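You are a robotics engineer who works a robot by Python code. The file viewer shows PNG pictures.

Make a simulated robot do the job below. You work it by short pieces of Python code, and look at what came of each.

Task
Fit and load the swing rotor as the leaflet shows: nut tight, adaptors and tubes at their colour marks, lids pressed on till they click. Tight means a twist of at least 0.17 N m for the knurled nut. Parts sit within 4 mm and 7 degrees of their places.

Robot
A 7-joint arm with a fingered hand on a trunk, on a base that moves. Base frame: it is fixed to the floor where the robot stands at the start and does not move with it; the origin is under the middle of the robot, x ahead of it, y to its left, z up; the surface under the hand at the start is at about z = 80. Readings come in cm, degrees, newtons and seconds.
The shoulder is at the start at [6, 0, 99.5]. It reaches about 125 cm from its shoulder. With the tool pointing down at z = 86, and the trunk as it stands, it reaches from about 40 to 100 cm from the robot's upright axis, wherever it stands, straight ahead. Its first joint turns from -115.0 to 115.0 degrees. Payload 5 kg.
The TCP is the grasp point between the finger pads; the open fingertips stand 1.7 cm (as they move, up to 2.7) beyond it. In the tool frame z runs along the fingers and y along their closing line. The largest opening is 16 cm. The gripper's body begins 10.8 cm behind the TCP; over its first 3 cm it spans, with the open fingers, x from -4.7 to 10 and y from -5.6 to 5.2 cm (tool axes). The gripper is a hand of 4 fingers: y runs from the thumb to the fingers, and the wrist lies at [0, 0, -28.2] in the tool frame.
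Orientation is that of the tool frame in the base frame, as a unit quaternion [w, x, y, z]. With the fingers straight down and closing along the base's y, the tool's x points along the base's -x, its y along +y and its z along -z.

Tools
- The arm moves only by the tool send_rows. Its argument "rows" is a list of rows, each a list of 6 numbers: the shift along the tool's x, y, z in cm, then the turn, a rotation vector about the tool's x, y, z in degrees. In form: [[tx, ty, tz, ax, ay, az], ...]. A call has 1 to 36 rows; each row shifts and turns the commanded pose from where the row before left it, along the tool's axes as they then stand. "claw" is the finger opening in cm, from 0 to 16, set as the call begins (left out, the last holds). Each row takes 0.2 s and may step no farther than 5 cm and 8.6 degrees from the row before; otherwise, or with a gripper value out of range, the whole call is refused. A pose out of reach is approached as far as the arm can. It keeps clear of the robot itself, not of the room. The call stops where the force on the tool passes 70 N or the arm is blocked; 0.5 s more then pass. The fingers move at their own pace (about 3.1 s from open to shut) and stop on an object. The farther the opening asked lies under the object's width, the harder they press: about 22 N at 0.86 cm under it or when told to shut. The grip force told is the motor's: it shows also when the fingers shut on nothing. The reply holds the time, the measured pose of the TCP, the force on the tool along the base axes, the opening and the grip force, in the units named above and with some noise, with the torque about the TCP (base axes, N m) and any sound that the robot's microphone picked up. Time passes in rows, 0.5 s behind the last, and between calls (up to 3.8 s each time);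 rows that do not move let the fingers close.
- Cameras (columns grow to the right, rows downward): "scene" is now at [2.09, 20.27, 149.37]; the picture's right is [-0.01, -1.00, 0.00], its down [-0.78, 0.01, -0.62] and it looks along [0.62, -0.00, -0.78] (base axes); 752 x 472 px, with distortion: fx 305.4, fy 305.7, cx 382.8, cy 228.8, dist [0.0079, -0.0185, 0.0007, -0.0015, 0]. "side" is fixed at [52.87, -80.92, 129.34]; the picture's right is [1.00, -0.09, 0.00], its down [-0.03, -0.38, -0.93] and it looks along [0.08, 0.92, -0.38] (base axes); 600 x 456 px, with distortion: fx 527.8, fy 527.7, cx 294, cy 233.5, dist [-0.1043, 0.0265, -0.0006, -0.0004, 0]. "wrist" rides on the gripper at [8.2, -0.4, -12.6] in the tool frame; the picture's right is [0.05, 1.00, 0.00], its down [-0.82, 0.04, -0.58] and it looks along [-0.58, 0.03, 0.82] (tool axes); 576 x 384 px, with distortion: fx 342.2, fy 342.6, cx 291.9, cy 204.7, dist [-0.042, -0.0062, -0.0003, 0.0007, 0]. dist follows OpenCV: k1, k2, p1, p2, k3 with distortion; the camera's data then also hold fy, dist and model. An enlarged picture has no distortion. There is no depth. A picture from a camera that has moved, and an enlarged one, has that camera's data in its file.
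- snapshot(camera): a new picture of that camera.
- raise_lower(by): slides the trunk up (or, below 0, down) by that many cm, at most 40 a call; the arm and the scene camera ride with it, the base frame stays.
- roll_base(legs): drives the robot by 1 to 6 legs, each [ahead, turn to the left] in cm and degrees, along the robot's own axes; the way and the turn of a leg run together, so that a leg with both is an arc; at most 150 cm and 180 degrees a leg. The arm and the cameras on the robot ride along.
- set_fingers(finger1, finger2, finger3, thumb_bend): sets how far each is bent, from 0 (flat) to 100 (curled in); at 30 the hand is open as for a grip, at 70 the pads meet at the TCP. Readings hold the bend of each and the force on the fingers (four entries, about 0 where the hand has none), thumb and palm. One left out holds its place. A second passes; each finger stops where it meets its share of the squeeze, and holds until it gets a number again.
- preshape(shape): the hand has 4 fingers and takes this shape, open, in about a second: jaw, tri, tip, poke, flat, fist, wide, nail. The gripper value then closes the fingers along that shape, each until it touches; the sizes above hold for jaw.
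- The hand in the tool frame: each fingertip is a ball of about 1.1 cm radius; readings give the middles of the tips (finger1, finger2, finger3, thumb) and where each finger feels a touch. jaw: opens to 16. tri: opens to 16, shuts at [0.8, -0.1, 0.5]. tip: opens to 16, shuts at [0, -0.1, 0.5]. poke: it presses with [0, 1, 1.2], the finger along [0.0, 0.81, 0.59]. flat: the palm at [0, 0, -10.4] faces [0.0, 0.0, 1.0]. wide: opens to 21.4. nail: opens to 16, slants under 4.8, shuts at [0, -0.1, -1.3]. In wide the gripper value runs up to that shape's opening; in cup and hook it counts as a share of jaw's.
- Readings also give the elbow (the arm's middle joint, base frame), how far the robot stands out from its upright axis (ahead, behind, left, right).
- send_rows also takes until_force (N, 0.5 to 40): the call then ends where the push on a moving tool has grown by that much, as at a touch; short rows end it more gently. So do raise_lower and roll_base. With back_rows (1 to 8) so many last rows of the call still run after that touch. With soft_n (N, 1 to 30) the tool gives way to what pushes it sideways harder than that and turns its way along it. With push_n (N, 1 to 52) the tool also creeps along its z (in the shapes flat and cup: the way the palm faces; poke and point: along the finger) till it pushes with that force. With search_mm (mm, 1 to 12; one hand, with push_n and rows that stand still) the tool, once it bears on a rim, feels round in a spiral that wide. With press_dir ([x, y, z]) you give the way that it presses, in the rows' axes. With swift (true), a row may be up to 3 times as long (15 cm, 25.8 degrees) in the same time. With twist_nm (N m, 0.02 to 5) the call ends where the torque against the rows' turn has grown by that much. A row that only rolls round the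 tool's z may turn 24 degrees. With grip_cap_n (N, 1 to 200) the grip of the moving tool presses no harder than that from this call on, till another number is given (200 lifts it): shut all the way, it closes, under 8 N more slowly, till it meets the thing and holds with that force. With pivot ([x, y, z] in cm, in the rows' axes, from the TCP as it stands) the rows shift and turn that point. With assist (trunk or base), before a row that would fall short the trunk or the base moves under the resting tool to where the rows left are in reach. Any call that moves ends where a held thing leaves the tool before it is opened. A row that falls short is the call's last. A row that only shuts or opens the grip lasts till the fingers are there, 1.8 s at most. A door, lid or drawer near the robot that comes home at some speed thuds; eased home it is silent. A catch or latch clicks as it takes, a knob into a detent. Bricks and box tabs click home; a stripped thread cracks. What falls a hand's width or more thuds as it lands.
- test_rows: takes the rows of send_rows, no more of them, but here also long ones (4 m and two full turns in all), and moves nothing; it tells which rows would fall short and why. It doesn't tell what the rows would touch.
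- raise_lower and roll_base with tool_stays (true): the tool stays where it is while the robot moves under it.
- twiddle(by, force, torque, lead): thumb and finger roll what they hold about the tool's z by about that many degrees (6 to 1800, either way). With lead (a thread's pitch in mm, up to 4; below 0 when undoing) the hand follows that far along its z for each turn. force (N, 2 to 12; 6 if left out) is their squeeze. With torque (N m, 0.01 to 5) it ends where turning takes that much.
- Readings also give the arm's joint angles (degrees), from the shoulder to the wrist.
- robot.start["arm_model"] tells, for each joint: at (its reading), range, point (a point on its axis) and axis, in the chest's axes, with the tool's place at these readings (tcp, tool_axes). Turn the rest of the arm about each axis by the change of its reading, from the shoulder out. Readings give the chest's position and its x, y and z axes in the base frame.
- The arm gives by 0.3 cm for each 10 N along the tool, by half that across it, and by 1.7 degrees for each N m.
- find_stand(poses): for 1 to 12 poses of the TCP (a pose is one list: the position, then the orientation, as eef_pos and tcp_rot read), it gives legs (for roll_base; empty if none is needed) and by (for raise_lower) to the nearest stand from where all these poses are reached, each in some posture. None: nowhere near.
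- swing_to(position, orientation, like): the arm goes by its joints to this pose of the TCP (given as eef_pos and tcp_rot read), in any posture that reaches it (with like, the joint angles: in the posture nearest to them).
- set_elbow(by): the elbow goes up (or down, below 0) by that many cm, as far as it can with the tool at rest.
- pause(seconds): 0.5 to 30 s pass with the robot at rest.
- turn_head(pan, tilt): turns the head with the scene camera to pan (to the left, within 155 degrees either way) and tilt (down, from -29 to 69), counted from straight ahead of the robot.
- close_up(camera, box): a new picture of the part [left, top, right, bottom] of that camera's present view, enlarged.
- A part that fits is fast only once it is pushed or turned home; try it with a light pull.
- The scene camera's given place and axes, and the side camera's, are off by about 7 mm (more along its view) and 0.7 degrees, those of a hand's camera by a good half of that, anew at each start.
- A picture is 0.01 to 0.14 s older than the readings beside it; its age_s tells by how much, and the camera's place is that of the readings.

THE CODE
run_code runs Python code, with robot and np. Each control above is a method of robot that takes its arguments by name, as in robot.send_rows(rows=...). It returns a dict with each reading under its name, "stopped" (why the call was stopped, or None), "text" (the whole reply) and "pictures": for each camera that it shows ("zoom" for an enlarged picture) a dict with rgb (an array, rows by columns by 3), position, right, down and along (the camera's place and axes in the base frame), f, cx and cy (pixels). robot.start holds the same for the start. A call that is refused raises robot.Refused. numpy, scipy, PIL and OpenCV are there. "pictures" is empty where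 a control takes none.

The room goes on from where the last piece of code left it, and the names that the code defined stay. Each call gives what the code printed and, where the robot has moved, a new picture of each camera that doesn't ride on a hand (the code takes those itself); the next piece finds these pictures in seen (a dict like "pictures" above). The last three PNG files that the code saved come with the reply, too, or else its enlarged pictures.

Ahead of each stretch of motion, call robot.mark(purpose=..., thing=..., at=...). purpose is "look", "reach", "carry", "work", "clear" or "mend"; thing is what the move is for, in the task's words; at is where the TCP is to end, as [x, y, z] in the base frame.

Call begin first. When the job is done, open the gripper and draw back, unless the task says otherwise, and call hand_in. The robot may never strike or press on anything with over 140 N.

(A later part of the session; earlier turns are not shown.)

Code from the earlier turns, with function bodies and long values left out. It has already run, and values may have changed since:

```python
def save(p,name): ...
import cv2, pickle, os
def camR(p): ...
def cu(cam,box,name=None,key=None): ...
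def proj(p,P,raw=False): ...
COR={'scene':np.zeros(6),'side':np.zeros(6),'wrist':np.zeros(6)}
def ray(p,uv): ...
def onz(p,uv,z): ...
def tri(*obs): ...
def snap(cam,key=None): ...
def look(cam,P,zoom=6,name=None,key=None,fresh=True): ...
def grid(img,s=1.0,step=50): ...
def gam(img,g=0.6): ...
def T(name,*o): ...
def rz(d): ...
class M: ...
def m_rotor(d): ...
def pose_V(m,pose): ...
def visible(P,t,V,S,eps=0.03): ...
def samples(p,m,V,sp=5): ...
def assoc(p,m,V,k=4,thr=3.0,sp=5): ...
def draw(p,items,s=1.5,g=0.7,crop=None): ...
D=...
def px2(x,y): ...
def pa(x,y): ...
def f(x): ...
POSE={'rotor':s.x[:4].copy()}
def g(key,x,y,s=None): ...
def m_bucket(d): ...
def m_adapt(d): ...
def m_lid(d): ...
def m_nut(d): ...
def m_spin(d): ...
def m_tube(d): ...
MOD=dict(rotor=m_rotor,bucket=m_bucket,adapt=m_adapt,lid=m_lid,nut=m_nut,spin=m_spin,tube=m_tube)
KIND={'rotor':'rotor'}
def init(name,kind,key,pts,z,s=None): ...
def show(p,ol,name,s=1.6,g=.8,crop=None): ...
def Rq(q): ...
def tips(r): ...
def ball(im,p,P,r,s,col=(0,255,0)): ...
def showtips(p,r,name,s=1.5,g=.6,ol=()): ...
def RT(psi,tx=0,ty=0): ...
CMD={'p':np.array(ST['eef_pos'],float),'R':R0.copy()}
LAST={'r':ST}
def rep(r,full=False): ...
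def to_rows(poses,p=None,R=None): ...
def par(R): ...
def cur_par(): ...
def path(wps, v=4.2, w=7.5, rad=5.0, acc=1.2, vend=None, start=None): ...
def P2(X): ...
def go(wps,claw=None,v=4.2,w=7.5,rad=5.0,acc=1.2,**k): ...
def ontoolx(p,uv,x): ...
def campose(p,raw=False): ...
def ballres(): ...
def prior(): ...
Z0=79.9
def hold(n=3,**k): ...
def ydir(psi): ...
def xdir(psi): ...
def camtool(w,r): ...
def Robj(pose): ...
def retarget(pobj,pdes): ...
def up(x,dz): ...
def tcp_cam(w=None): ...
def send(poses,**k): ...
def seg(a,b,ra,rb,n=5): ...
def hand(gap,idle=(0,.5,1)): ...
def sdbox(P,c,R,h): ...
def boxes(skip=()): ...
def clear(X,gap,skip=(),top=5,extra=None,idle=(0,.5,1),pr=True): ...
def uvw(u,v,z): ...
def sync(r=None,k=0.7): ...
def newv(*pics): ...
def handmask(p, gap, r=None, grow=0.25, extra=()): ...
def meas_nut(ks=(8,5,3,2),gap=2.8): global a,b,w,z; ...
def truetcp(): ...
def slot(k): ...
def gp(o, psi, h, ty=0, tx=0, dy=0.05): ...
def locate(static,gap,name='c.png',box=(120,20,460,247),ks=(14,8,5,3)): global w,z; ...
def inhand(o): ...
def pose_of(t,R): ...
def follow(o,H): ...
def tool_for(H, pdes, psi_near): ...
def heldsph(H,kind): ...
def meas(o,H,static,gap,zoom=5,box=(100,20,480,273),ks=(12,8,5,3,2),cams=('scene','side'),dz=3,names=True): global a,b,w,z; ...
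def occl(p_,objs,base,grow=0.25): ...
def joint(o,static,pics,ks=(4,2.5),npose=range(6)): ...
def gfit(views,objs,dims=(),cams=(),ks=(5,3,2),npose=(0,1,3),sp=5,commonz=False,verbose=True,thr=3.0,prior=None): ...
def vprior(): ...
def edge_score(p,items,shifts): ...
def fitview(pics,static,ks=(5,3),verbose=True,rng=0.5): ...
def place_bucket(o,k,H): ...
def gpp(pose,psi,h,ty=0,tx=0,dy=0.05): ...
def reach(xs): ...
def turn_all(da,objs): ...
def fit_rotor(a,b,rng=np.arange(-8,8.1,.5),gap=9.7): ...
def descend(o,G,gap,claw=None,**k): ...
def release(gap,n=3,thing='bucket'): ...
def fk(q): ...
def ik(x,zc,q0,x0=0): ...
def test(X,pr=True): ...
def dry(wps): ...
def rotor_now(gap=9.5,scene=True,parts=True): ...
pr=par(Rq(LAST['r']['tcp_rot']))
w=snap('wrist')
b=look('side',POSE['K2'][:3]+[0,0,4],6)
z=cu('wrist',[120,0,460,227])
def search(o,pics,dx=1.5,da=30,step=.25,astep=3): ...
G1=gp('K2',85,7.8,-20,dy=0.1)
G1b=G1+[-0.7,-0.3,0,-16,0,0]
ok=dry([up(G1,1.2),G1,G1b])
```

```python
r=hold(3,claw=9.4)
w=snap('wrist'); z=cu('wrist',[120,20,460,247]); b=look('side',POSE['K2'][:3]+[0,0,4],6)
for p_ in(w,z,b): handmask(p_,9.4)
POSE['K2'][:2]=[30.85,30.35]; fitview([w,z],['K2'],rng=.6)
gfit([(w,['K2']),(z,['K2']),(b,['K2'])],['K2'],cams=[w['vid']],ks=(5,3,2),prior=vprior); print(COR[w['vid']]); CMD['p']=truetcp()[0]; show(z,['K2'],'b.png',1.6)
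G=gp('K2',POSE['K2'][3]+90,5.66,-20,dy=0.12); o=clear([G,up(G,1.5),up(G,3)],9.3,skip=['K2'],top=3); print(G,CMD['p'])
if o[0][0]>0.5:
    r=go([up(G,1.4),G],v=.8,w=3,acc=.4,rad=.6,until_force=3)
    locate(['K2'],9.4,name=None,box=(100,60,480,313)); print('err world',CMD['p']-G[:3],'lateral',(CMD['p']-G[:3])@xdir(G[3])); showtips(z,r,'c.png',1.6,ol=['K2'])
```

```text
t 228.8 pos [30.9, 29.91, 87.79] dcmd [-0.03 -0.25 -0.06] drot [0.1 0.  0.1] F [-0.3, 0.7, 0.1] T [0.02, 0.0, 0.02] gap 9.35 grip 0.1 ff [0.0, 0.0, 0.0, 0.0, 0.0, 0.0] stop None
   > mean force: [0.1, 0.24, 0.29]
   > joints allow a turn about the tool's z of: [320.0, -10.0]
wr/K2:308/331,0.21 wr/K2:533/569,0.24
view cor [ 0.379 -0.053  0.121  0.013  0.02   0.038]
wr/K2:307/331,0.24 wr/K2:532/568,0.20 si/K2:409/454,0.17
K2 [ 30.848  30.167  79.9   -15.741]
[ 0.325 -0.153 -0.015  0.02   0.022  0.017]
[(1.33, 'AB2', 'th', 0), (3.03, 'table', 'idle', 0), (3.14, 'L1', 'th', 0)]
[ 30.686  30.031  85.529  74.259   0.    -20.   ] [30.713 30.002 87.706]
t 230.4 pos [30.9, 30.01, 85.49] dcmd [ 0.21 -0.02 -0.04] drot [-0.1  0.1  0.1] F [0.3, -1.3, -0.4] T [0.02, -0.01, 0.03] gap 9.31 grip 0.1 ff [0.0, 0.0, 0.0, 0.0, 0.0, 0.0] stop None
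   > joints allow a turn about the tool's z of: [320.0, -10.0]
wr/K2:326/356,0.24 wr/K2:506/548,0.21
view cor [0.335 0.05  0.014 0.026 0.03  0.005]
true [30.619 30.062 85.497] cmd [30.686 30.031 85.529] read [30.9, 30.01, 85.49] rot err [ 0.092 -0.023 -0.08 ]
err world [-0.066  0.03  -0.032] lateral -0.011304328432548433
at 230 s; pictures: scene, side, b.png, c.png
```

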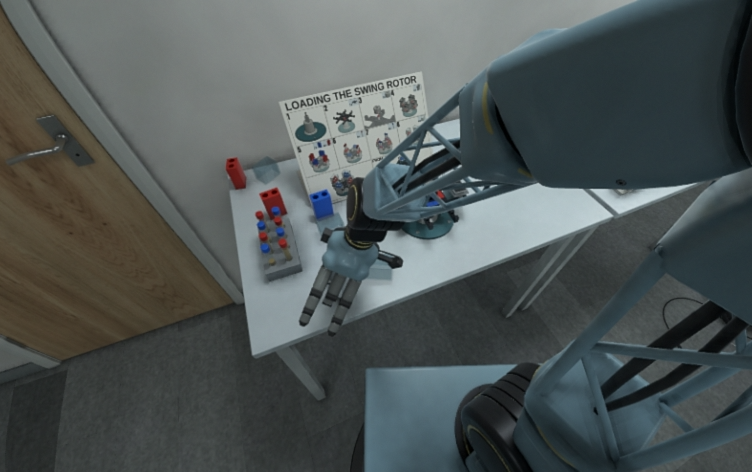

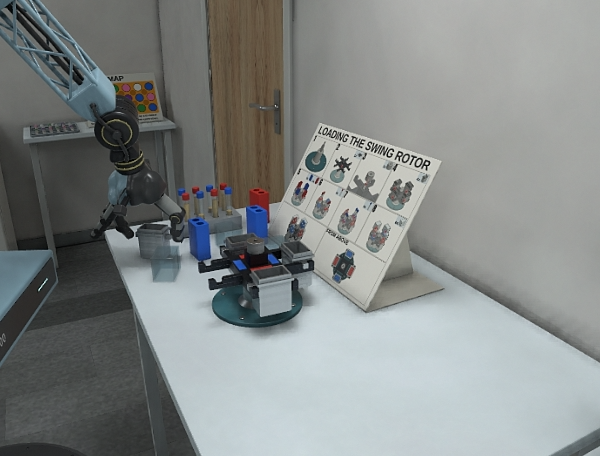

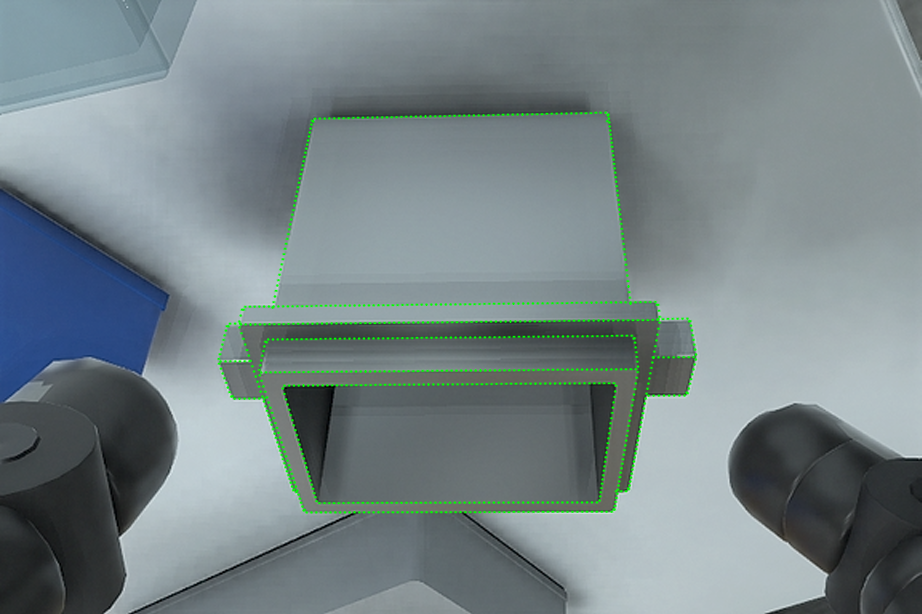

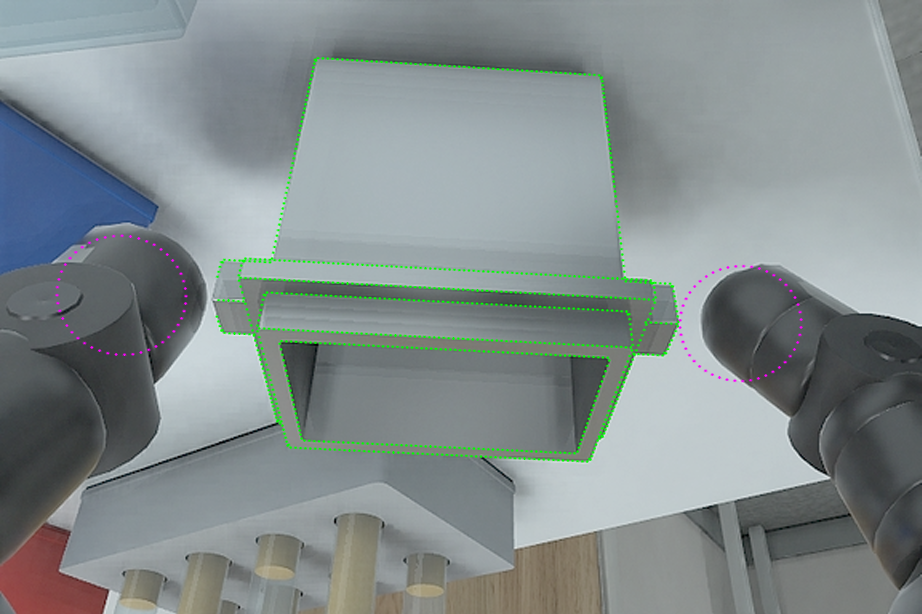

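```python
def held(r,f=3): return r['stopped'] is None and r['finger forces'][1]>f and r['finger forces'][4]>f
r=hold(2,claw=7.5,grip_cap_n=8); print(r['fingertips'])
c=np.r_[CMD['p'],cur_par()]; H=inhand('K2'); Xs=tool_for(H,slot(2),20)
wps=[up(c,8.5),[(c[0]+Xs[0])/2,(c[1]+Xs[1])/2,Z0+17,(c[3]+Xs[3])/2,0,-20],up(Xs,8.3),up(Xs,6.3)]
X=path(wps,rad=4,acc=.8); o=clear(X[2:],8.0,skip=['K2'],extra=heldsph(H,'bucket')); ok=test(np.r_[X,[Xs]])
if ok and o[0][0]>0.5 and held(r):
    robot.mark(purpose='carry',thing='bucket',at=Xs[:3].tolist())
    r=go(wps,rad=4,acc=.8)
    if not r['stopped']:
        H=meas('K2',H,['rotor'],7.9); joint('K2',['rotor'],[w,z,b]); CMD['p']=truetcp()[0]; H=inhand('K2'); print(slot(2))
```

```text
t 232.2 pos [30.93, 30.02, 85.51] dcmd [ 0.31 -0.04  0.01] drot [0.  0.2 0.1] F [1.0, -0.5, -0.4] T [0.0, -0.01, -0.02] gap 7.85 grip 8.2 ff [0.0, 7.5, 0.1, 0.0, 7.4, 0.0] stop None
   > mean force: [-0.12, -0.24, -0.15]
   > touch: [-, [0.01, 4.11, 0.61], -, [0.06, -4.29, 0.41]]
   > joints allow a turn about the tool's z of: [320.0, -10.0]
[[3.01, 10.54, -0.01], [0.03, 4.95, 0.58], [-3.01, 10.81, -0.19], [-0.02, -5.29, 0.4]]
[(0.78, 'rotor', 'held', 13), (2.18, 'AB2', 'ttip', 0), (3.61, 'L1', 'held', 0), (3.8, 'table', 'held', 0), (3.81, 'nut', 'held', 12)]
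would fall short: row 8 (row 8: the arm would meet the robot's body; short by 1.9 cm and 4.0 degrees; another posture of the arm reaches the last pose; with assist the robot looks for a place from which the rows are in reach)
at 232 s; pictures: scene, side
```

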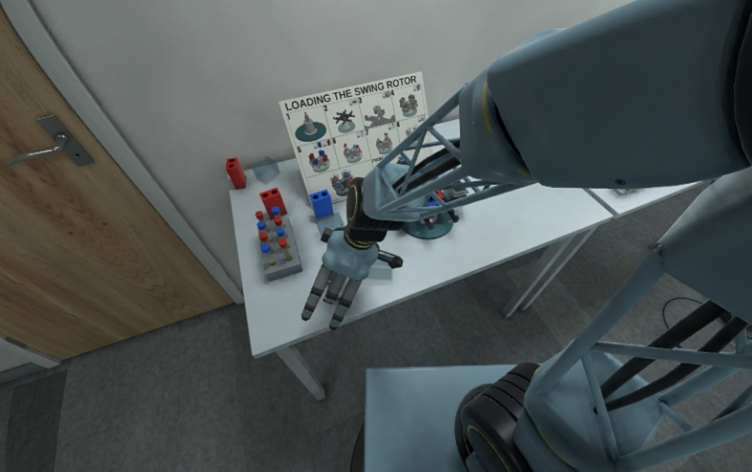

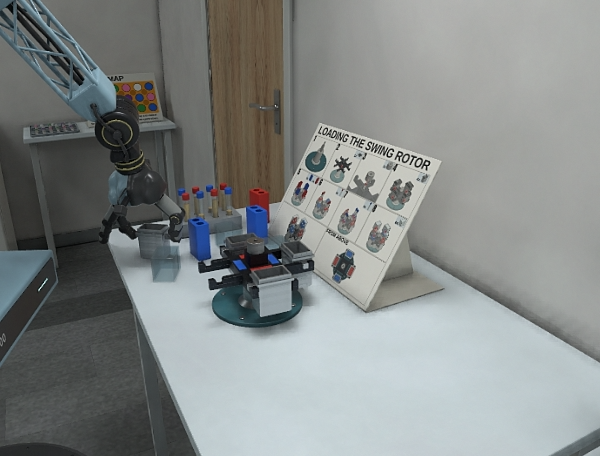

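```python
for mid in([40,25,Z0+17.3,55],[42,23,Z0+17.3,50],[44,21,Z0+17.5,46]):
    wps=[up(c,9.5)+[1,0,0,0,0,0],[*mid,0,-20],up(Xs,8.3)+[.5,1,0,0,0,0],up(Xs,6.3)]
    X=path(wps,rad=4,acc=.8); o=clear(X[2:],8.0,skip=['K2'],extra=heldsph(H,'bucket')); ok=test(np.r_[X,[Xs]])
    if ok and o[0][0]>.5: break
if ok and o[0][0]>0.5:
    robot.mark(purpose='carry',thing='bucket',at=Xs[:3].tolist())
    r=go(wps,rad=4,acc=.8)
    if not r['stopped']:
        H=meas('K2',H,['rotor'],7.9); joint('K2',['rotor'],[w,z,b]); CMD['p']=truetcp()[0]; H=inhand('K2'); print(slot(2))
```

```text
[(0.78, 'rotor', 'held', 13), (1.85, 'AB2', 'ttip', 0), (2.27, 'K3', 'held', 7), (2.97, 'nut', 'held', 10), (3.63, 'L1', 'held', 0)]
every row is in reach
t 235.8 pos [45.88, 4.02, 94.78] dcmd [ 0.37 -0.2  -0.01] drot [ 0.  -0.3  0.3] F [0.5, 0.6, -2.0] T [0.02, -0.01, 0.02] gap 7.85 grip 8.1 ff [0.0, 7.4, 0.0, 0.0, 7.5, 0.1] stop None
   > touch: [-, [0.05, 4.11, 0.58], -, [0.06, -4.26, 0.4]]
   > joints allow a turn about the tool's z of: [280.0, -60.0]
wr/rotor:127/141,0.31 wr/rotor:202/221,0.40
view cor [ 0.008 -0.197 -0.24   0.027  0.025 -0.044]
true [45.738  3.974 94.814] cmd [45.511  4.216 94.793]
wr/K2:446/488,0.26 sc/K2:65/82,0.86 si/K2:157/160,0.32
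K2 [ 46.06    3.888  89.201 -71.539  -0.283  -1.06 ]
pred [ 45.954   3.843  89.217 -71.576  -0.      0.   ]
wr/K2:306/324,0.22 wr/rotor:140/159,0.35 wr/K2:449/488,0.27 wr/rotor:237/253,0.50 si/K2:157/161,0.35 si/rotor:548/701,0.55
K2 [ 46.046   3.874  89.191 -71.643  -0.431  -0.931]
{'v41': array([ 0.011, -0.194, -0.206,  0.048,  0.022, -0.045])}
[ 45.727   4.086  82.896 288.424]
at 236 s; pictures: scene, side, b.png, c.png, a.png
```

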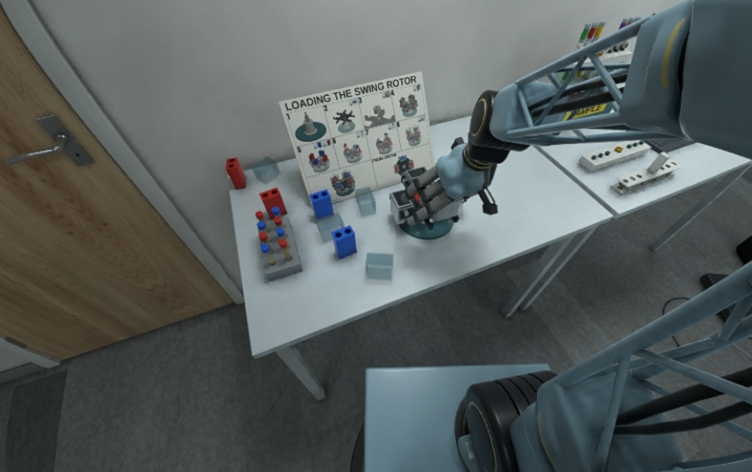

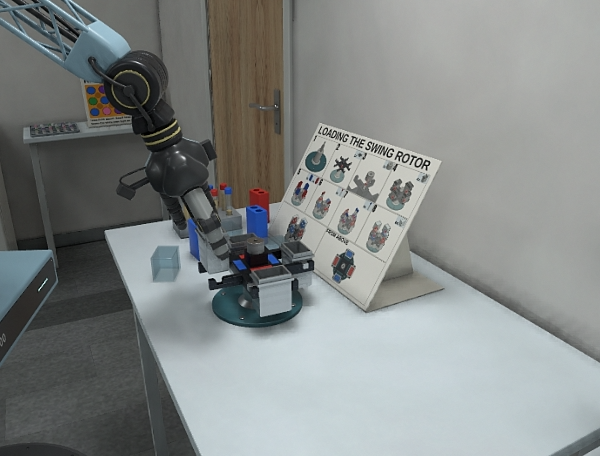

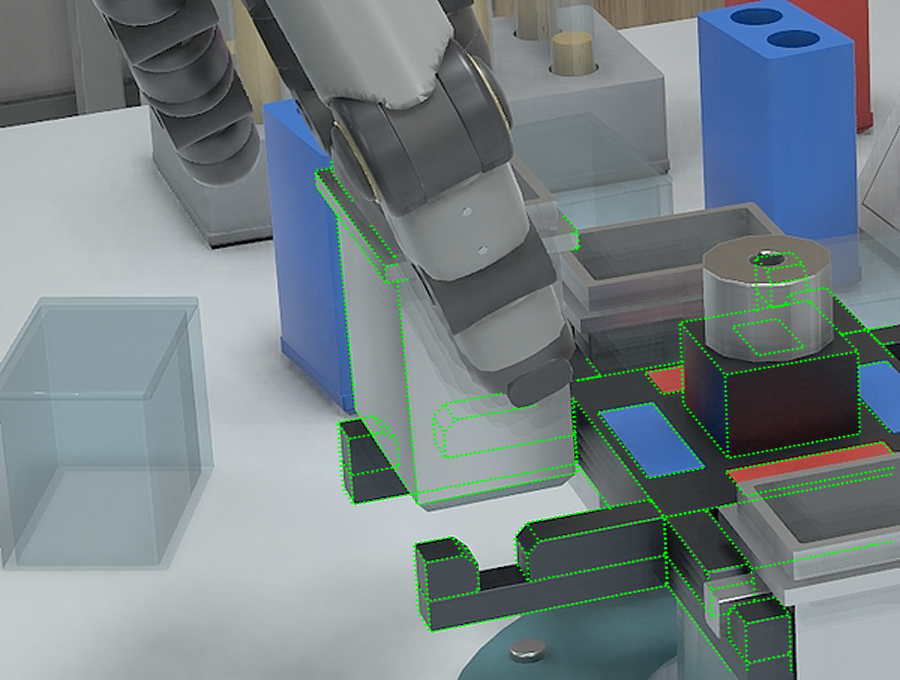

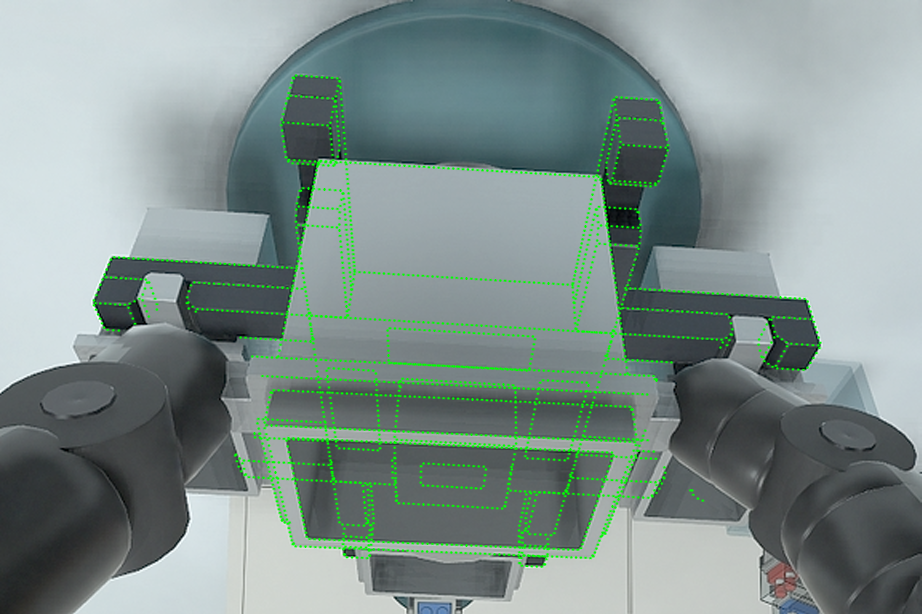

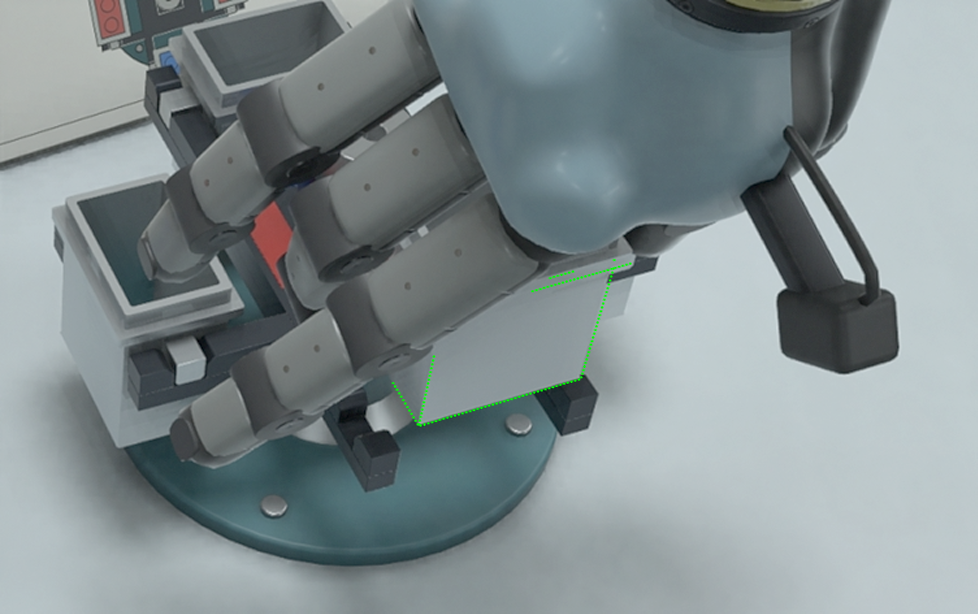

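```python
def place_bucket(o,k,H):
    Xs=tool_for(H,slot(k),CMD['psi']); print(Xs)
    r=go([up(Xs,5.8),up(Xs,-0.15)],v=0.5,w=1.5,acc=0.3,rad=0.3,until_force=3); print('left',CMD['p'][2]-Xs[2])
    H=meas(o,H,['rotor'],7.9,cams=('side',)); joint(o,['rotor'],[w,z,b]); CMD['p']=truetcp()[0]; print('slot',slot(k))
place_bucket('K2',2,H)
```

```text
[ 45.534   4.154  88.501  18.367  -0.717 -19.252]
t 239.2 pos [45.84, 4.14, 88.52] dcmd [ 0.31 -0.01  0.17] drot [ 0.  -0.2  0.2] F [-0.7, 0.6, 0.2] T [0.0, 0.0, -0.02] gap 7.84 grip 8.6 ff [0.1, 8.1, 0.0, 0.0, 7.2, 0.1] stop None
   > touch: [-, [-0.03, 4.08, 0.63], -, [-0.01, -4.32, 0.36]]
   > joints allow a turn about the tool's z of: [290.0, -50.0]
left -0.15000000000000568
wr/rotor:292/388,0.39 wr/rotor:207/223,0.32
view cor [-0.009 -0.109 -0.215  0.01   0.008 -0.01 ]
true [45.688  4.078 88.474] cmd [45.534  4.154 88.351]
wr/K2:473/489,0.16 si/K2:135/152,0.38
K2 [ 45.857   4.025  82.924 -71.621  -0.015  -0.088]
pred [ 45.881   4.01   82.868 -71.576  -0.     -0.   ]
wr/K2:321/324,0.23 wr/rotor:276/371,0.41 wr/K2:477/490,0.17 wr/rotor:195/210,0.36 si/K2:135/152,0.37 si/rotor:490/640,0.57
K2 [ 45.857   4.024  82.925 -71.631  -0.027  -0.101]
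{'v42': array([-0.006, -0.108, -0.222,  0.007,  0.004, -0.012])}
slot [ 45.727   4.086  82.896 288.424]
at 239 s; pictures: scene, side, b.png, c.png, a.png
```

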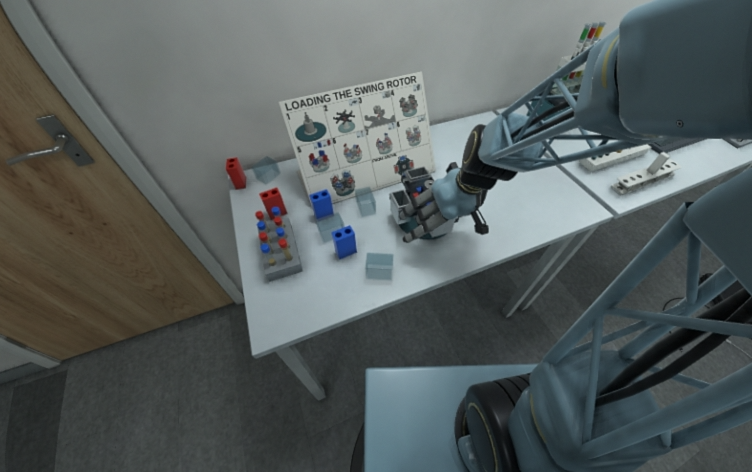

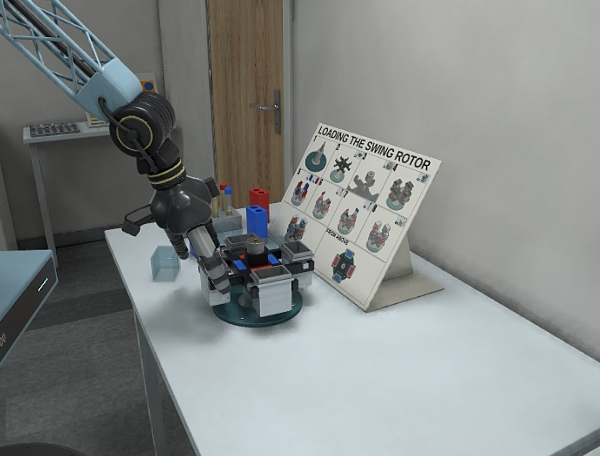

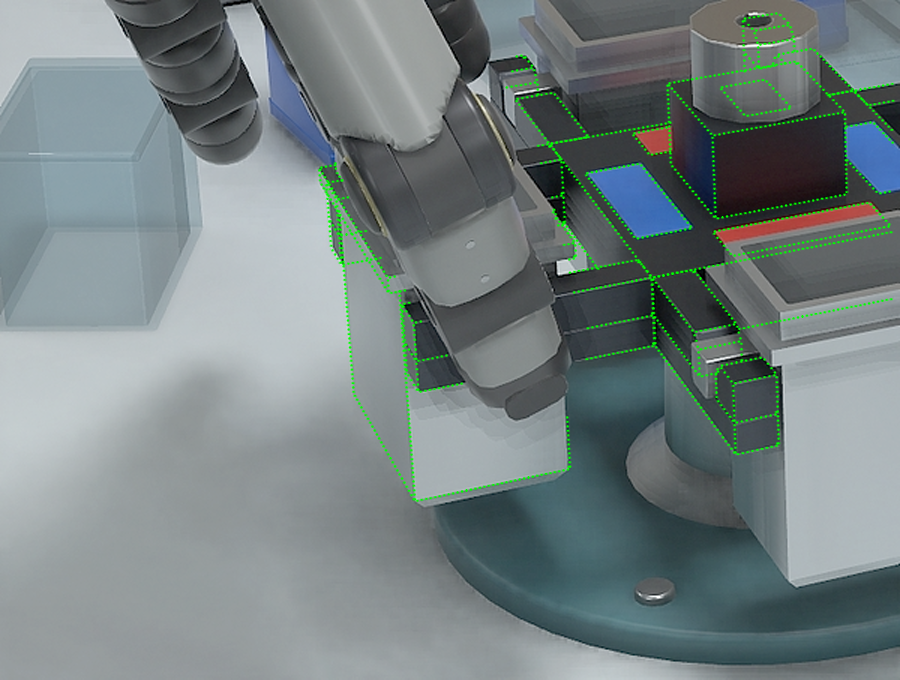

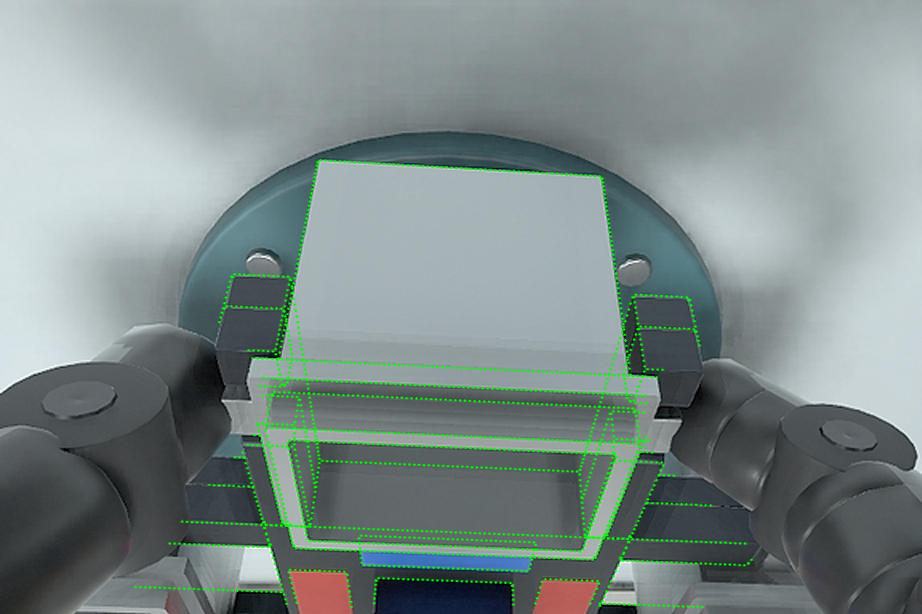

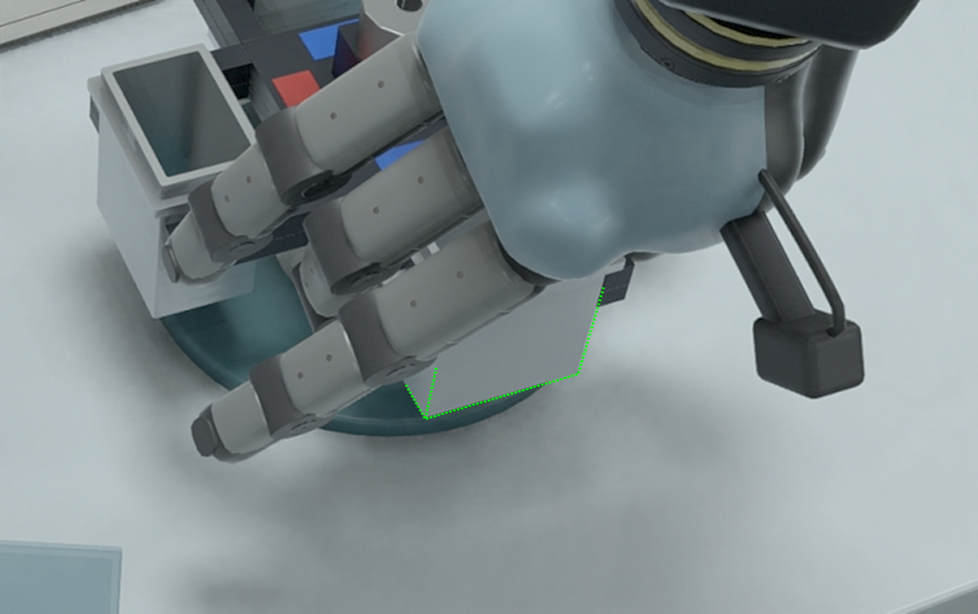

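```python
ON=['K1','K3','K4','K2']; BK={0:'K4',1:'K3',2:'K2',3:'K1'}
def wrap(a): return (a+250)%360-250
for o in ['AB2','AB1','AR2','AR1']:
    for k in range(4):
        psi=wrap(POSE[o][3]+90*k); gap=4.4 if k%2==0 else 6.4
        G=gp(o,psi,8.1); print(o,'W' if k%2==0 else 'L',round(psi),end=' '); clear([G,up(G,3)],gap,skip=[o],top=3)
for s in range(4):
    ps=POSE[BK[s]].copy()[:4]; ps[2]+=0.65
    for k in range(4):
        psi=wrap(ps[3]+90*k); gap=4.4 if k%2==0 else 6.4
        G=gpp(ps,psi,8.1); print(s,'W' if k%2==0 else 'L',round(psi),end=' '); clear([G,up(G,7)],gap,skip=[BK[s]],top=2)
```

```text
AB2 W -64 [(0.21, 'AB1', 'idle', 0), (1.08, 'L3', 'idle', 0), (3.63, 'L1', 'ttip', 0)]
AB2 L 26 [(-0.46, 'R0', 'idle', 0), (1.06, 'B1', 'idle', 0), (3.19, 'rack', 'idle', 0)]
AB2 W -244 [(1.08, 'L1', 'idle', 0), (1.23, 'L3', 'tnail', 0), (6.11, 'table', 'fnail', 0)]
AB2 L -154 [(1.94, 'K3', 'idle', 0), (2.2, 'rotor', 'idle', 0), (4.51, 'L3', 'ttip', 0)]
AB1 W -65 [(-1.54, 'leaflet', 'idle', 1), (1.18, 'L3', 'tnail', 0), (1.82, 'prop', 'idle', 0)]
AB1 L 25 [(-0.83, 'B3', 'idle', 0), (0.37, 'R2', 'idle', 0), (1.09, 'AR2', 'idle', 0)]
AB1 W -245 [(0.19, 'AB2', 'idle', 0), (1.08, 'L3', 'idle', 0), (1.78, 'leaflet', 'th', 0)]
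AB1 L -155 [(1.1, 'L2', 'idle', 0), (2.12, 'leaflet', 'idle', 0), (3.65, 'B3', 'th', 0)]
AR2 W -62 [(0.92, 'B3', 'th', 0), (2.69, 'R7', 'th', 0), (2.74, 'AR1', 'idle', 0)]
AR2 L 28 [(2.45, 'leaflet', 'th', 0), (3.84, 'R7', 'idle', 0), (4.46, 'rack', 'idle', 0)]
AR2 W -242 [(-0.7, 'R7', 'idle', 0), (-0.14, 'B6', 'idle', 0), (-0.07, 'R2', 'idle', 0)]
AR2 L -152 [(-1.69, 'leaflet', 'idle', 0), (1.54, 'AB1', 'idle', 0), (4.8, 'prop', 'idle', 0)]
AR1 W 14 [(1.17, 'L4', 'tnail', 0), (1.95, 'wall', 'wrist', 0), (6.11, 'table', 'fnail', 0)]
AR1 L 104 [(-0.71, 'wall', 'th', 0), (4.46, 'AR2', 'idle', 0), (4.86, 'L4', 'ttip', 0)]
AR1 W -166 [(-2.61, 'wall', 'cam', 0), (1.08, 'L4', 'idle', 0), (6.11, 'table', 'fnail', 0)]
AR1 L -76 [(-5.73, 'wall', 'idle', 0), (4.9, 'L4', 'ftip', 0), (6.11, 'table', 'fnail', 0)]
0 W -72 [(0.26, 'nut', 'th', 0), (0.44, 'leaflet', 'idle', 0)]
0 L 18 [(1.16, 'K3', 'idle', 0), (1.22, 'rotor', 'fnail', 0)]
0 W 108 [(-0.36, 'nut', 'idle', 0), (0.12, 'rotor', 'idle', 0)]
0 L -162 [(1.31, 'rotor', 'fnail', 0), (1.42, 'K1', 'idle', 0)]
1 W 18 [(0.19, 'nut', 'th', 0), (1.21, 'rotor', 'tnail', 0)]
1 L 108 [(1.21, 'rotor', 'fnail', 0), (1.31, 'K2', 'idle', 0)]
1 W -162 [(-0.3, 'nut', 'idle', 0), (0.1, 'rotor', 'idle', 0)]
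1 L -72 [(1.28, 'K4', 'idle', 0), (1.33, 'rotor', 'fnail', 0)]
2 W -72 [(-0.13, 'nut', 'f2', 0), (0.12, 'rotor', 'idle', 0)]
2 L 18 [(1.2, 'rotor', 'fnail', 0), (1.25, 'K3', 'idle', 0)]
2 W 108 [(0.09, 'nut', 'th', 0), (1.18, 'rotor', 'tnail', 0)]
2 L -162 [(0.99, 'K1', 'idle', 0), (1.27, 'rotor', 'fnail', 0)]
3 W -162 [(0.31, 'nut', 'th', 0), (1.2, 'rotor', 'tnail', 0)]
3 L -72 [(1.16, 'K4', 'idle', 0), (1.21, 'rotor', 'fnail', 0)]
3 W 18 [(-0.44, 'nut', 'idle', 0), (0.08, 'rotor', 'idle', 0)]
3 L 108 [(1.22, 'K2', 'idle', 0), (1.32, 'rotor', 'fnail', 0)]
at 239 s; pictures: none, as the robot has not moved
```

```python
o='AR1'; psi=POSE[o][3]
for ty in(-12,-16,-20):
    G=gp(o,psi,8.1,ty,dy=.12); clear([G,up(G,3)],4.3,skip=[o],top=3)
    ps=POSE['K3'].copy()[:4]; ps[2]+=0.65; Xs=gpp(ps,18.4,8.1,ty); clear([Xs,up(Xs,1),up(Xs,7)],3.6,skip=['K3'],top=3)
    q,e,er=ik(G,96.15,np.array([-45,50,0,50,0,60,-55]),-6.5); print(np.round(q),er)
G=gp(o,psi,8.1,-16,dy=.12); p=CMD['p'].copy()
wps=[[p[0],p[1],Z0+17.5,18,0,-17],[48,25,Z0+20,16,0,-16],[62,56,Z0+19,psi,0,-16],up(G,7),up(G,3.3)]
X=path(wps,rad=7); o_=clear(X[2:5],9.6); o_=clear(X[4:],6); ok=test(np.r_[X,[G],[up(G,10)+[-2,-2,0,0,0,0]]])
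```

```text
[(1.15, 'L4', 'tnail', 0), (2.79, 'wall', 'idle', 0), (6.13, 'table', 'fnail', 0)]
[(0.35, 'nut', 'th', 0), (1.25, 'rotor', 'tnail', 0), (2.06, 'spin', 'th', 0)]
[-45.  54.  -0.  49.  -7.  67. -57.] 2.842170943040401e-14
[(1.14, 'L4', 'tnail', 0), (2.89, 'wall', 'idle', 0), (6.15, 'table', 'fnail', 0)]
[(0.33, 'nut', 'th', 0), (1.27, 'rotor', 'tnail', 0), (2.04, 'spin', 'th', 0)]
[-46.  52.  -0.  55. -10.  60. -54.] 2.3874235921539366e-11
[(1.13, 'L4', 'tnail', 0), (2.96, 'wall', 'idle', 0), (6.17, 'table', 'fnail', 0)]
[(0.33, 'nut', 'th', 0), (1.29, 'rotor', 'tnail', 0), (2.03, 'spin', 'th', 0)]
[-46.  49.  -0.  60. -13.  55. -51.] 1.0658141036401503e-12
[(3.56, 'K2', 'ttip', 0), (4.1, 'K3', 'idle', 0), (4.44, 'nut', 'tnail', 2), (4.47, 'rotor', 'ttip', 0), (4.89, 'K1', 'tnail', 0)]
[(2.4, 'AR1', 'ttip', 17), (2.89, 'wall', 'idle', 16), (3.82, 'leaflet', 'tnail', 10), (4.13, 'L4', 'tnail', 17), (4.82, 'nut', 'tnail', 0)]
would fall short: row 20 (row 20: the arm would meet the robot's body; short by 2.3 cm and 0.0 degrees; another posture of the arm reaches the last pose; with assist the robot looks for a place from which the rows are in reach)
at 239 s; pictures: scene, side
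```

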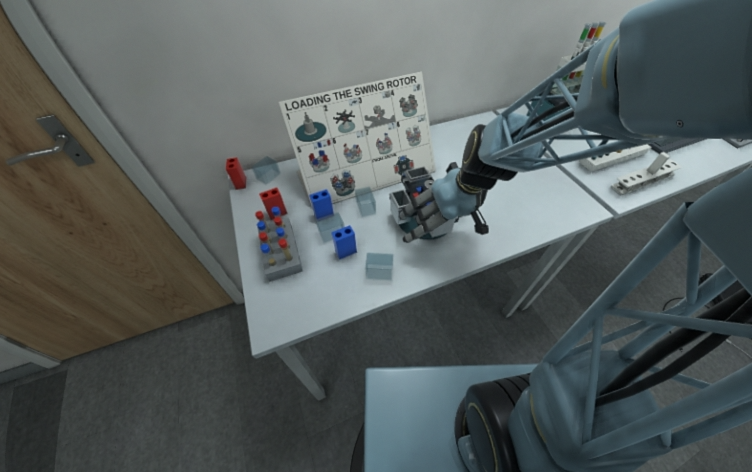

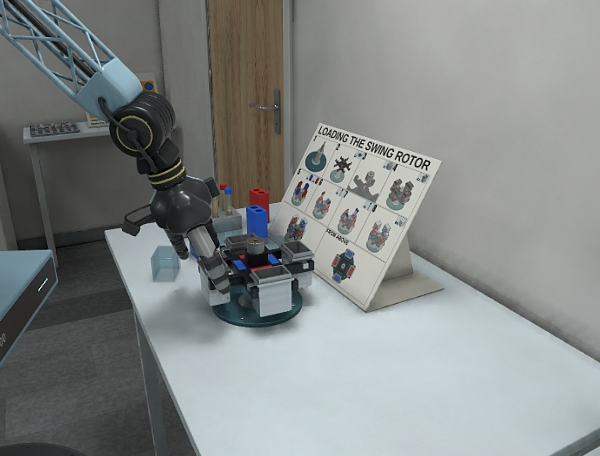

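```python
print(len(X),X[18:])
for ty in(-8,-12,-16,-20,-25):
    G=gp(o,psi,8.1,ty,dy=.12)
    wps=[[p[0],p[1],Z0+17.5,18,0,-17],[48,25,Z0+20,16,0,-16],[62,56,Z0+19,psi,0,ty],up(G,7),up(G,3.3)]
    X=path(wps,rad=7); print(ty,len(X),end=' '); test(np.r_[X,[G],[up(G,5)],[up(G,10)+[-2,-2,0,0,0,0]]])
```

```text
22 [[ 67.225  63.076  95.091  13.685   0.    -16.   ]
 [ 68.035  64.173  93.341  13.685   0.    -16.   ]
 [ 68.047  64.189  91.901  13.685   0.    -16.   ]
 [ 68.047  64.189  91.286  13.685   0.    -16.   ]]
-8 22 would fall short: row 18 (row 18: the arm would meet the robot's body; short by 0.9 cm and 0.0 degrees; another posture of the arm reaches the last pose; with assist the robot looks for a place from which the rows are in reach)
-12 22 would fall short: row 19 (row 19: the arm would meet the robot's body; short by 3.2 cm and 0.0 degrees; another posture of the arm reaches the last pose; with assist the robot looks for a place from which the rows are in reach)
-16 22 would fall short: row 20 (row 20: the arm would meet the robot's body; short by 2.3 cm and 0.0 degrees; another posture of the arm reaches the last pose; with assist the robot looks for a place from which the rows are in reach)
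-20 22 every row is in reach
-25 22 every row is in reach
at 239 s; pictures: scene, side
```

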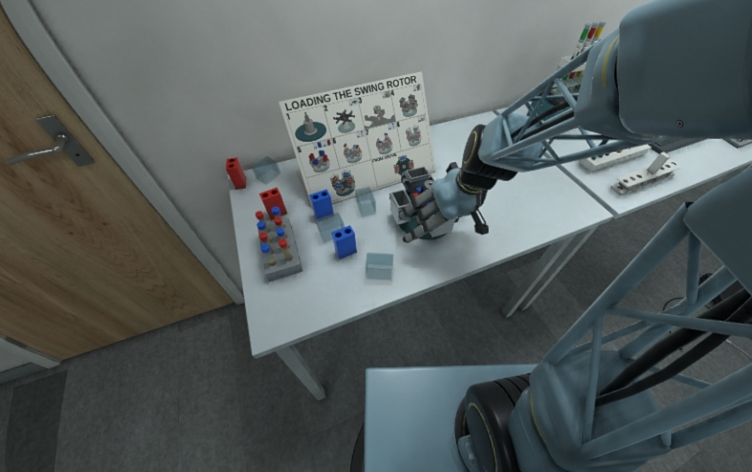

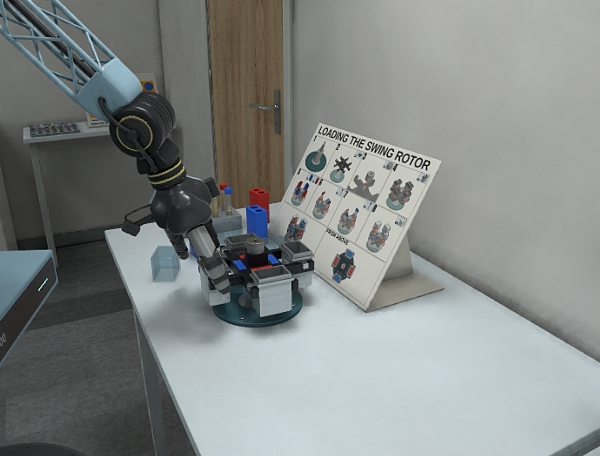

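```python
ty=-23; G=gp(o,psi,8.1,ty,dy=.12)
wps=[[p[0],p[1],Z0+17.5,18,0,-19],[48,25,Z0+20,16,0,-20],[62,56,Z0+19,psi,0,ty],up(G,7),up(G,3.3)]
X=path(wps,rad=7); o1=clear(X[2:5],9.6); o2=clear(X[4:],6)
ps=POSE['K3'].copy()[:4]; ps[2]+=0.65; Xs=gpp(ps,18.4,8.1,ty)
ok=dry(wps+[G,up(G,10)+[-2,-2,0,0,0,0],[55,35,Z0+21,16,0,ty],up(Xs,8),Xs]) and test(X)
if ok:
    r=release(9.7)
    robot.mark(purpose='reach',thing='red adaptor',at=G[:3].tolist())
    r=go(wps[:1],v=3); 
    r=go(wps[1:],rad=7,claw=4.4)
    pics=rotor_now(); gfit([(p_,ON) for p_ in pics],ON,ks=(4,2),npose=range(6)); show(pics[1],['rotor']+ON,'a.png',1.4)
    locate([o],4.4); show(w,[o,'L4'],'b.png',1.6,.7)
```

```text
[(3.56, 'K2', 'ttip', 0), (4.16, 'K3', 'idle', 0), (4.42, 'nut', 'tnail', 2), (4.47, 'rotor', 'ttip', 0), (4.87, 'K1', 'tnail', 0)]
[(2.39, 'AR1', 'ttip', 17), (3.02, 'wall', 'idle', 16), (3.73, 'leaflet', 'tnail', 10), (4.17, 'L4', 'tnail', 17), (4.8, 'nut', 'tnail', 0)]
every row is in reach
every row is in reach
t 241.1 pos [45.73, 4.14, 88.47] dcmd [ 0.05  0.06 -0.01] drot [ 0.1 -0.2  0.2] F [0.1, 0.2, 0.9] T [0.01, 0.0, -0.01] gap 9.76 grip 0.0 ff [0.1, 0.0, 0.1, 0.0, 0.0, 0.0] stop None
   > mean force: [0.06, 0.24, 0.61]
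   > joints allow a turn about the tool's z of: [290.0, -50.0]
t 242.7 pos [45.87, 4.24, 97.46] dcmd [0.19 0.16 0.06] drot [ 0.4 -0.2  0.1] F [-0.1, 0.2, 0.7] T [-0.02, 0.01, 0.0] gap 9.76 grip 0.1 ff [0.0, 0.1, 0.1, 0.0, 0.0, 0.0] stop None
   > joints allow a turn about the tool's z of: [260.0, -60.0]
t 247.2 pos [67.82, 64.26, 91.41] dcmd [-0.17  0.09  0.14] drot [-0.1 -0.   0. ] F [0.2, -1.6, 0.0] T [0.02, 0.01, -0.03] gap 4.38 grip 0.1 ff [0.0, 0.0, 0.0, 0.0, 0.1, 0.1] stop None
   > joints allow a turn about the tool's z of: [0.0, -140.0]
si/rotor:715/978,0.34 sc/rotor:550/1285,0.85
rotor [53.382  6.665 86.746 18.312 -0.028  0.032]
si/K1:356/376,0.12 si/K3:220/322,0.23 si/K4:266/311,0.27 si/K2:293/320,0.16 sc/K1:247/375,0.67 sc/K3:209/398,0.36 sc/K4:119/367,0.61 sc/K2:216/403,0.69
K1 [  55.793   -1.068   82.944 -161.513    0.055    0.122]
K3 [51.003 14.312 82.931 18.05   0.063  0.041]
K4 [ 60.981   9.035  82.932 -71.931  -0.005   0.21 ]
K2 [ 45.851   4.038  82.941 -71.729   0.005  -0.106]
wr/AR1:106/118,0.48 wr/AR1:173/194,0.49
view cor [ 0.274 -0.085 -0.116  0.01   0.038 -0.013]
true [67.815 64.63  91.275] cmd [67.99  64.175 91.266] read [67.82, 64.26, 91.41] rot err [0.204 0.014 0.048]
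at 247 s; pictures: scene, side, a.png, c.png, b.png
```

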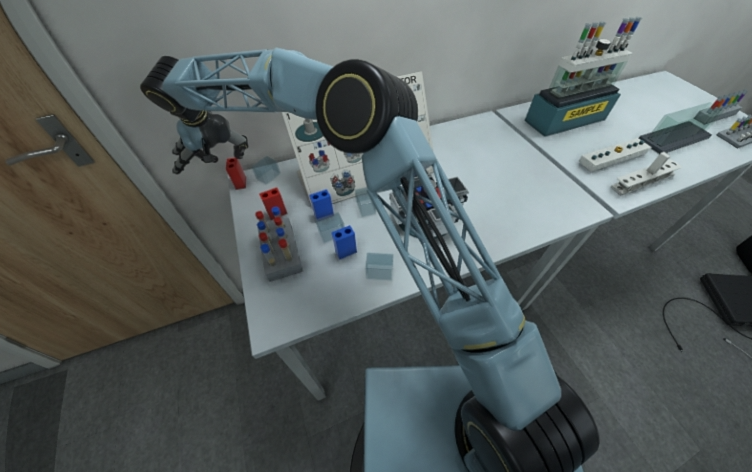

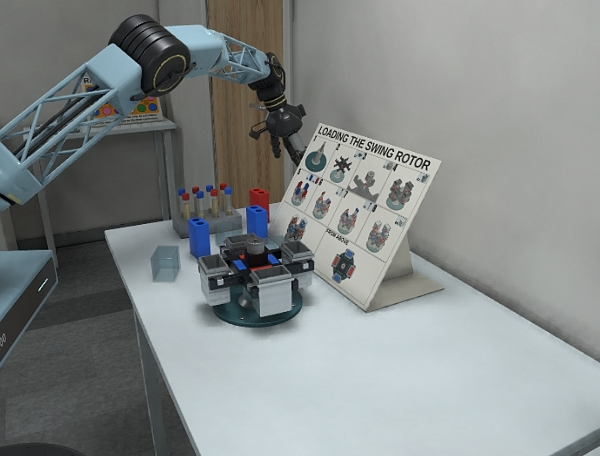

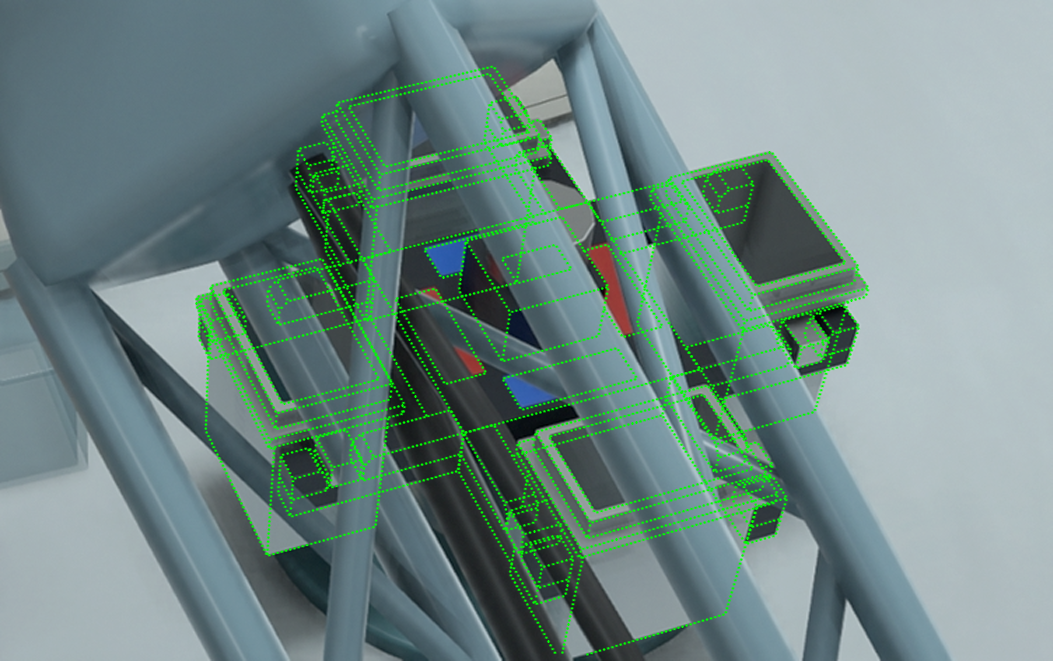

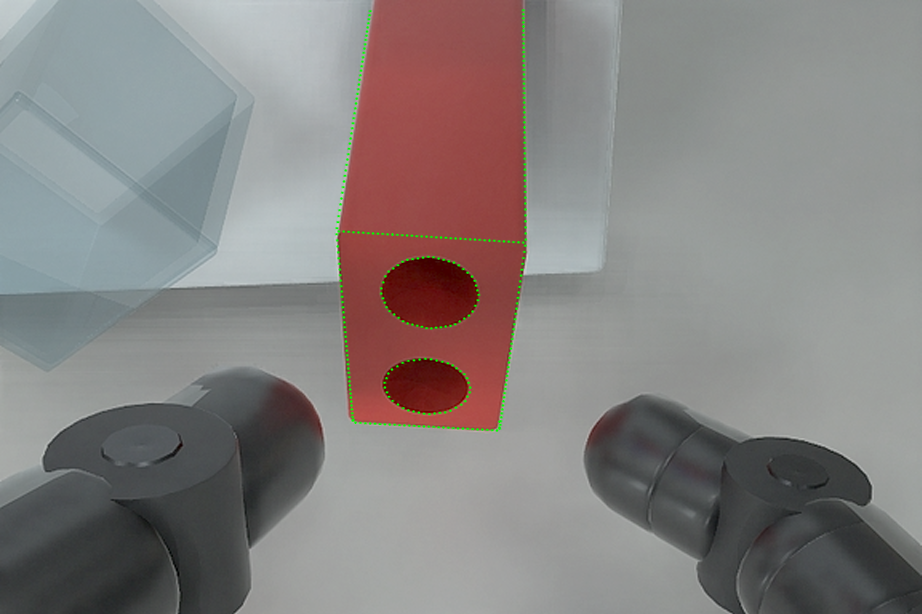

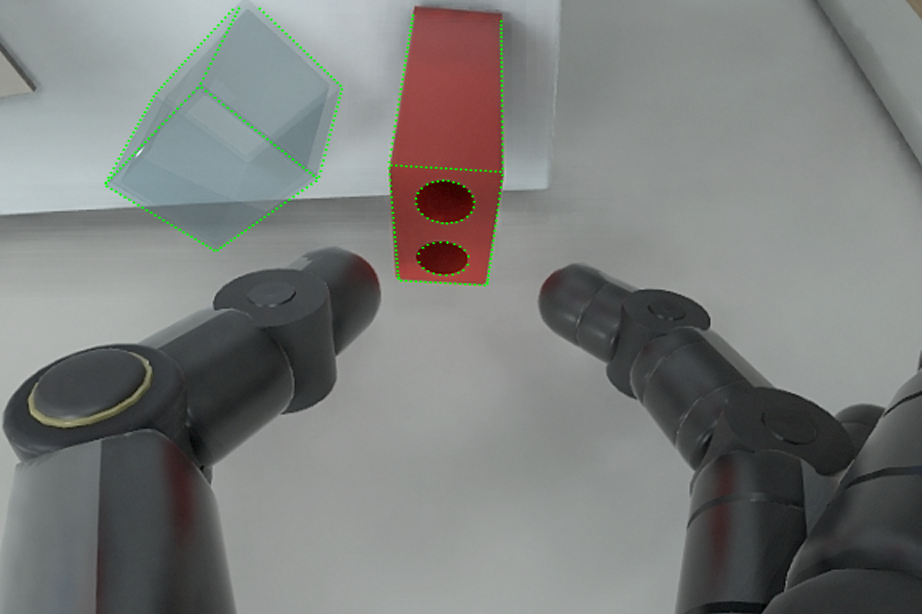

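```python
def descend(o,G,gap,claw=None,v=1.2,**k):
    r=go([G],v=v,acc=.5,claw=claw,until_force=3,**k)
    locate([o],gap,name=None,box=(100,60,480,313)); d=CMD['p']-G[:3]; e=np.array([d@xdir(G[3]),d@ydir(G[3]),d[2]]); print('err lateral/along/up',e); showtips(z,r,'c.png',1.6,ol=[o]); return r,e
r,e=descend(o,G,4.4)
if not r['stopped'] and np.abs(e).max()<.25:
    r=hold(2,claw=2.2,grip_cap_n=7); print(r['fingertips'])
```

```text
t 249.2 pos [68.21, 63.96, 87.97] dcmd [ 0.22 -0.21  0.  ] drot [ 0. -0.  0.] F [0.4, 0.0, 0.0] T [0.0, -0.01, 0.02] gap 4.38 grip 0.0 ff [0.0, 0.1, 0.0, 0.0, 0.1, 0.0] stop None
   > joints allow a turn about the tool's z of: [10.0, -140.0]
wr/AR1:120/132,0.37 wr/AR1:173/189,0.47
view cor [ 0.381 -0.128 -0.087  0.022  0.039 -0.017]
true [68.049 64.224 87.965] cmd [67.99  64.175 87.966] read [68.21, 63.96, 87.97] rot err [0.121 0.077 0.023]
err lateral/along/up [-0.069  0.034 -0.   ]
t 250.7 pos [68.2, 63.97, 87.94] dcmd [ 0.15 -0.25 -0.03] drot [ 0. -0.  0.] F [0.0, 0.4, -1.0] T [0.02, 0.02, 0.01] gap 2.85 grip 6.9 ff [0.0, 5.4, 0.1, 0.1, 5.5, 0.1] stop None
   > mean force: [-0.12, -0.11, 0.06]
   > touch: [-, [0.08, 1.51, 0.63], -, [-0.04, -1.53, 0.4]]
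   > joints allow a turn about the tool's z of: [10.0, -140.0]
[[3.04, 10.97, -0.38], [-0.02, 2.23, 0.65], [-3.0, 10.5, 0.17], [0.05, -2.64, 0.36]]
at 251 s; pictures: scene, side, c.png
```

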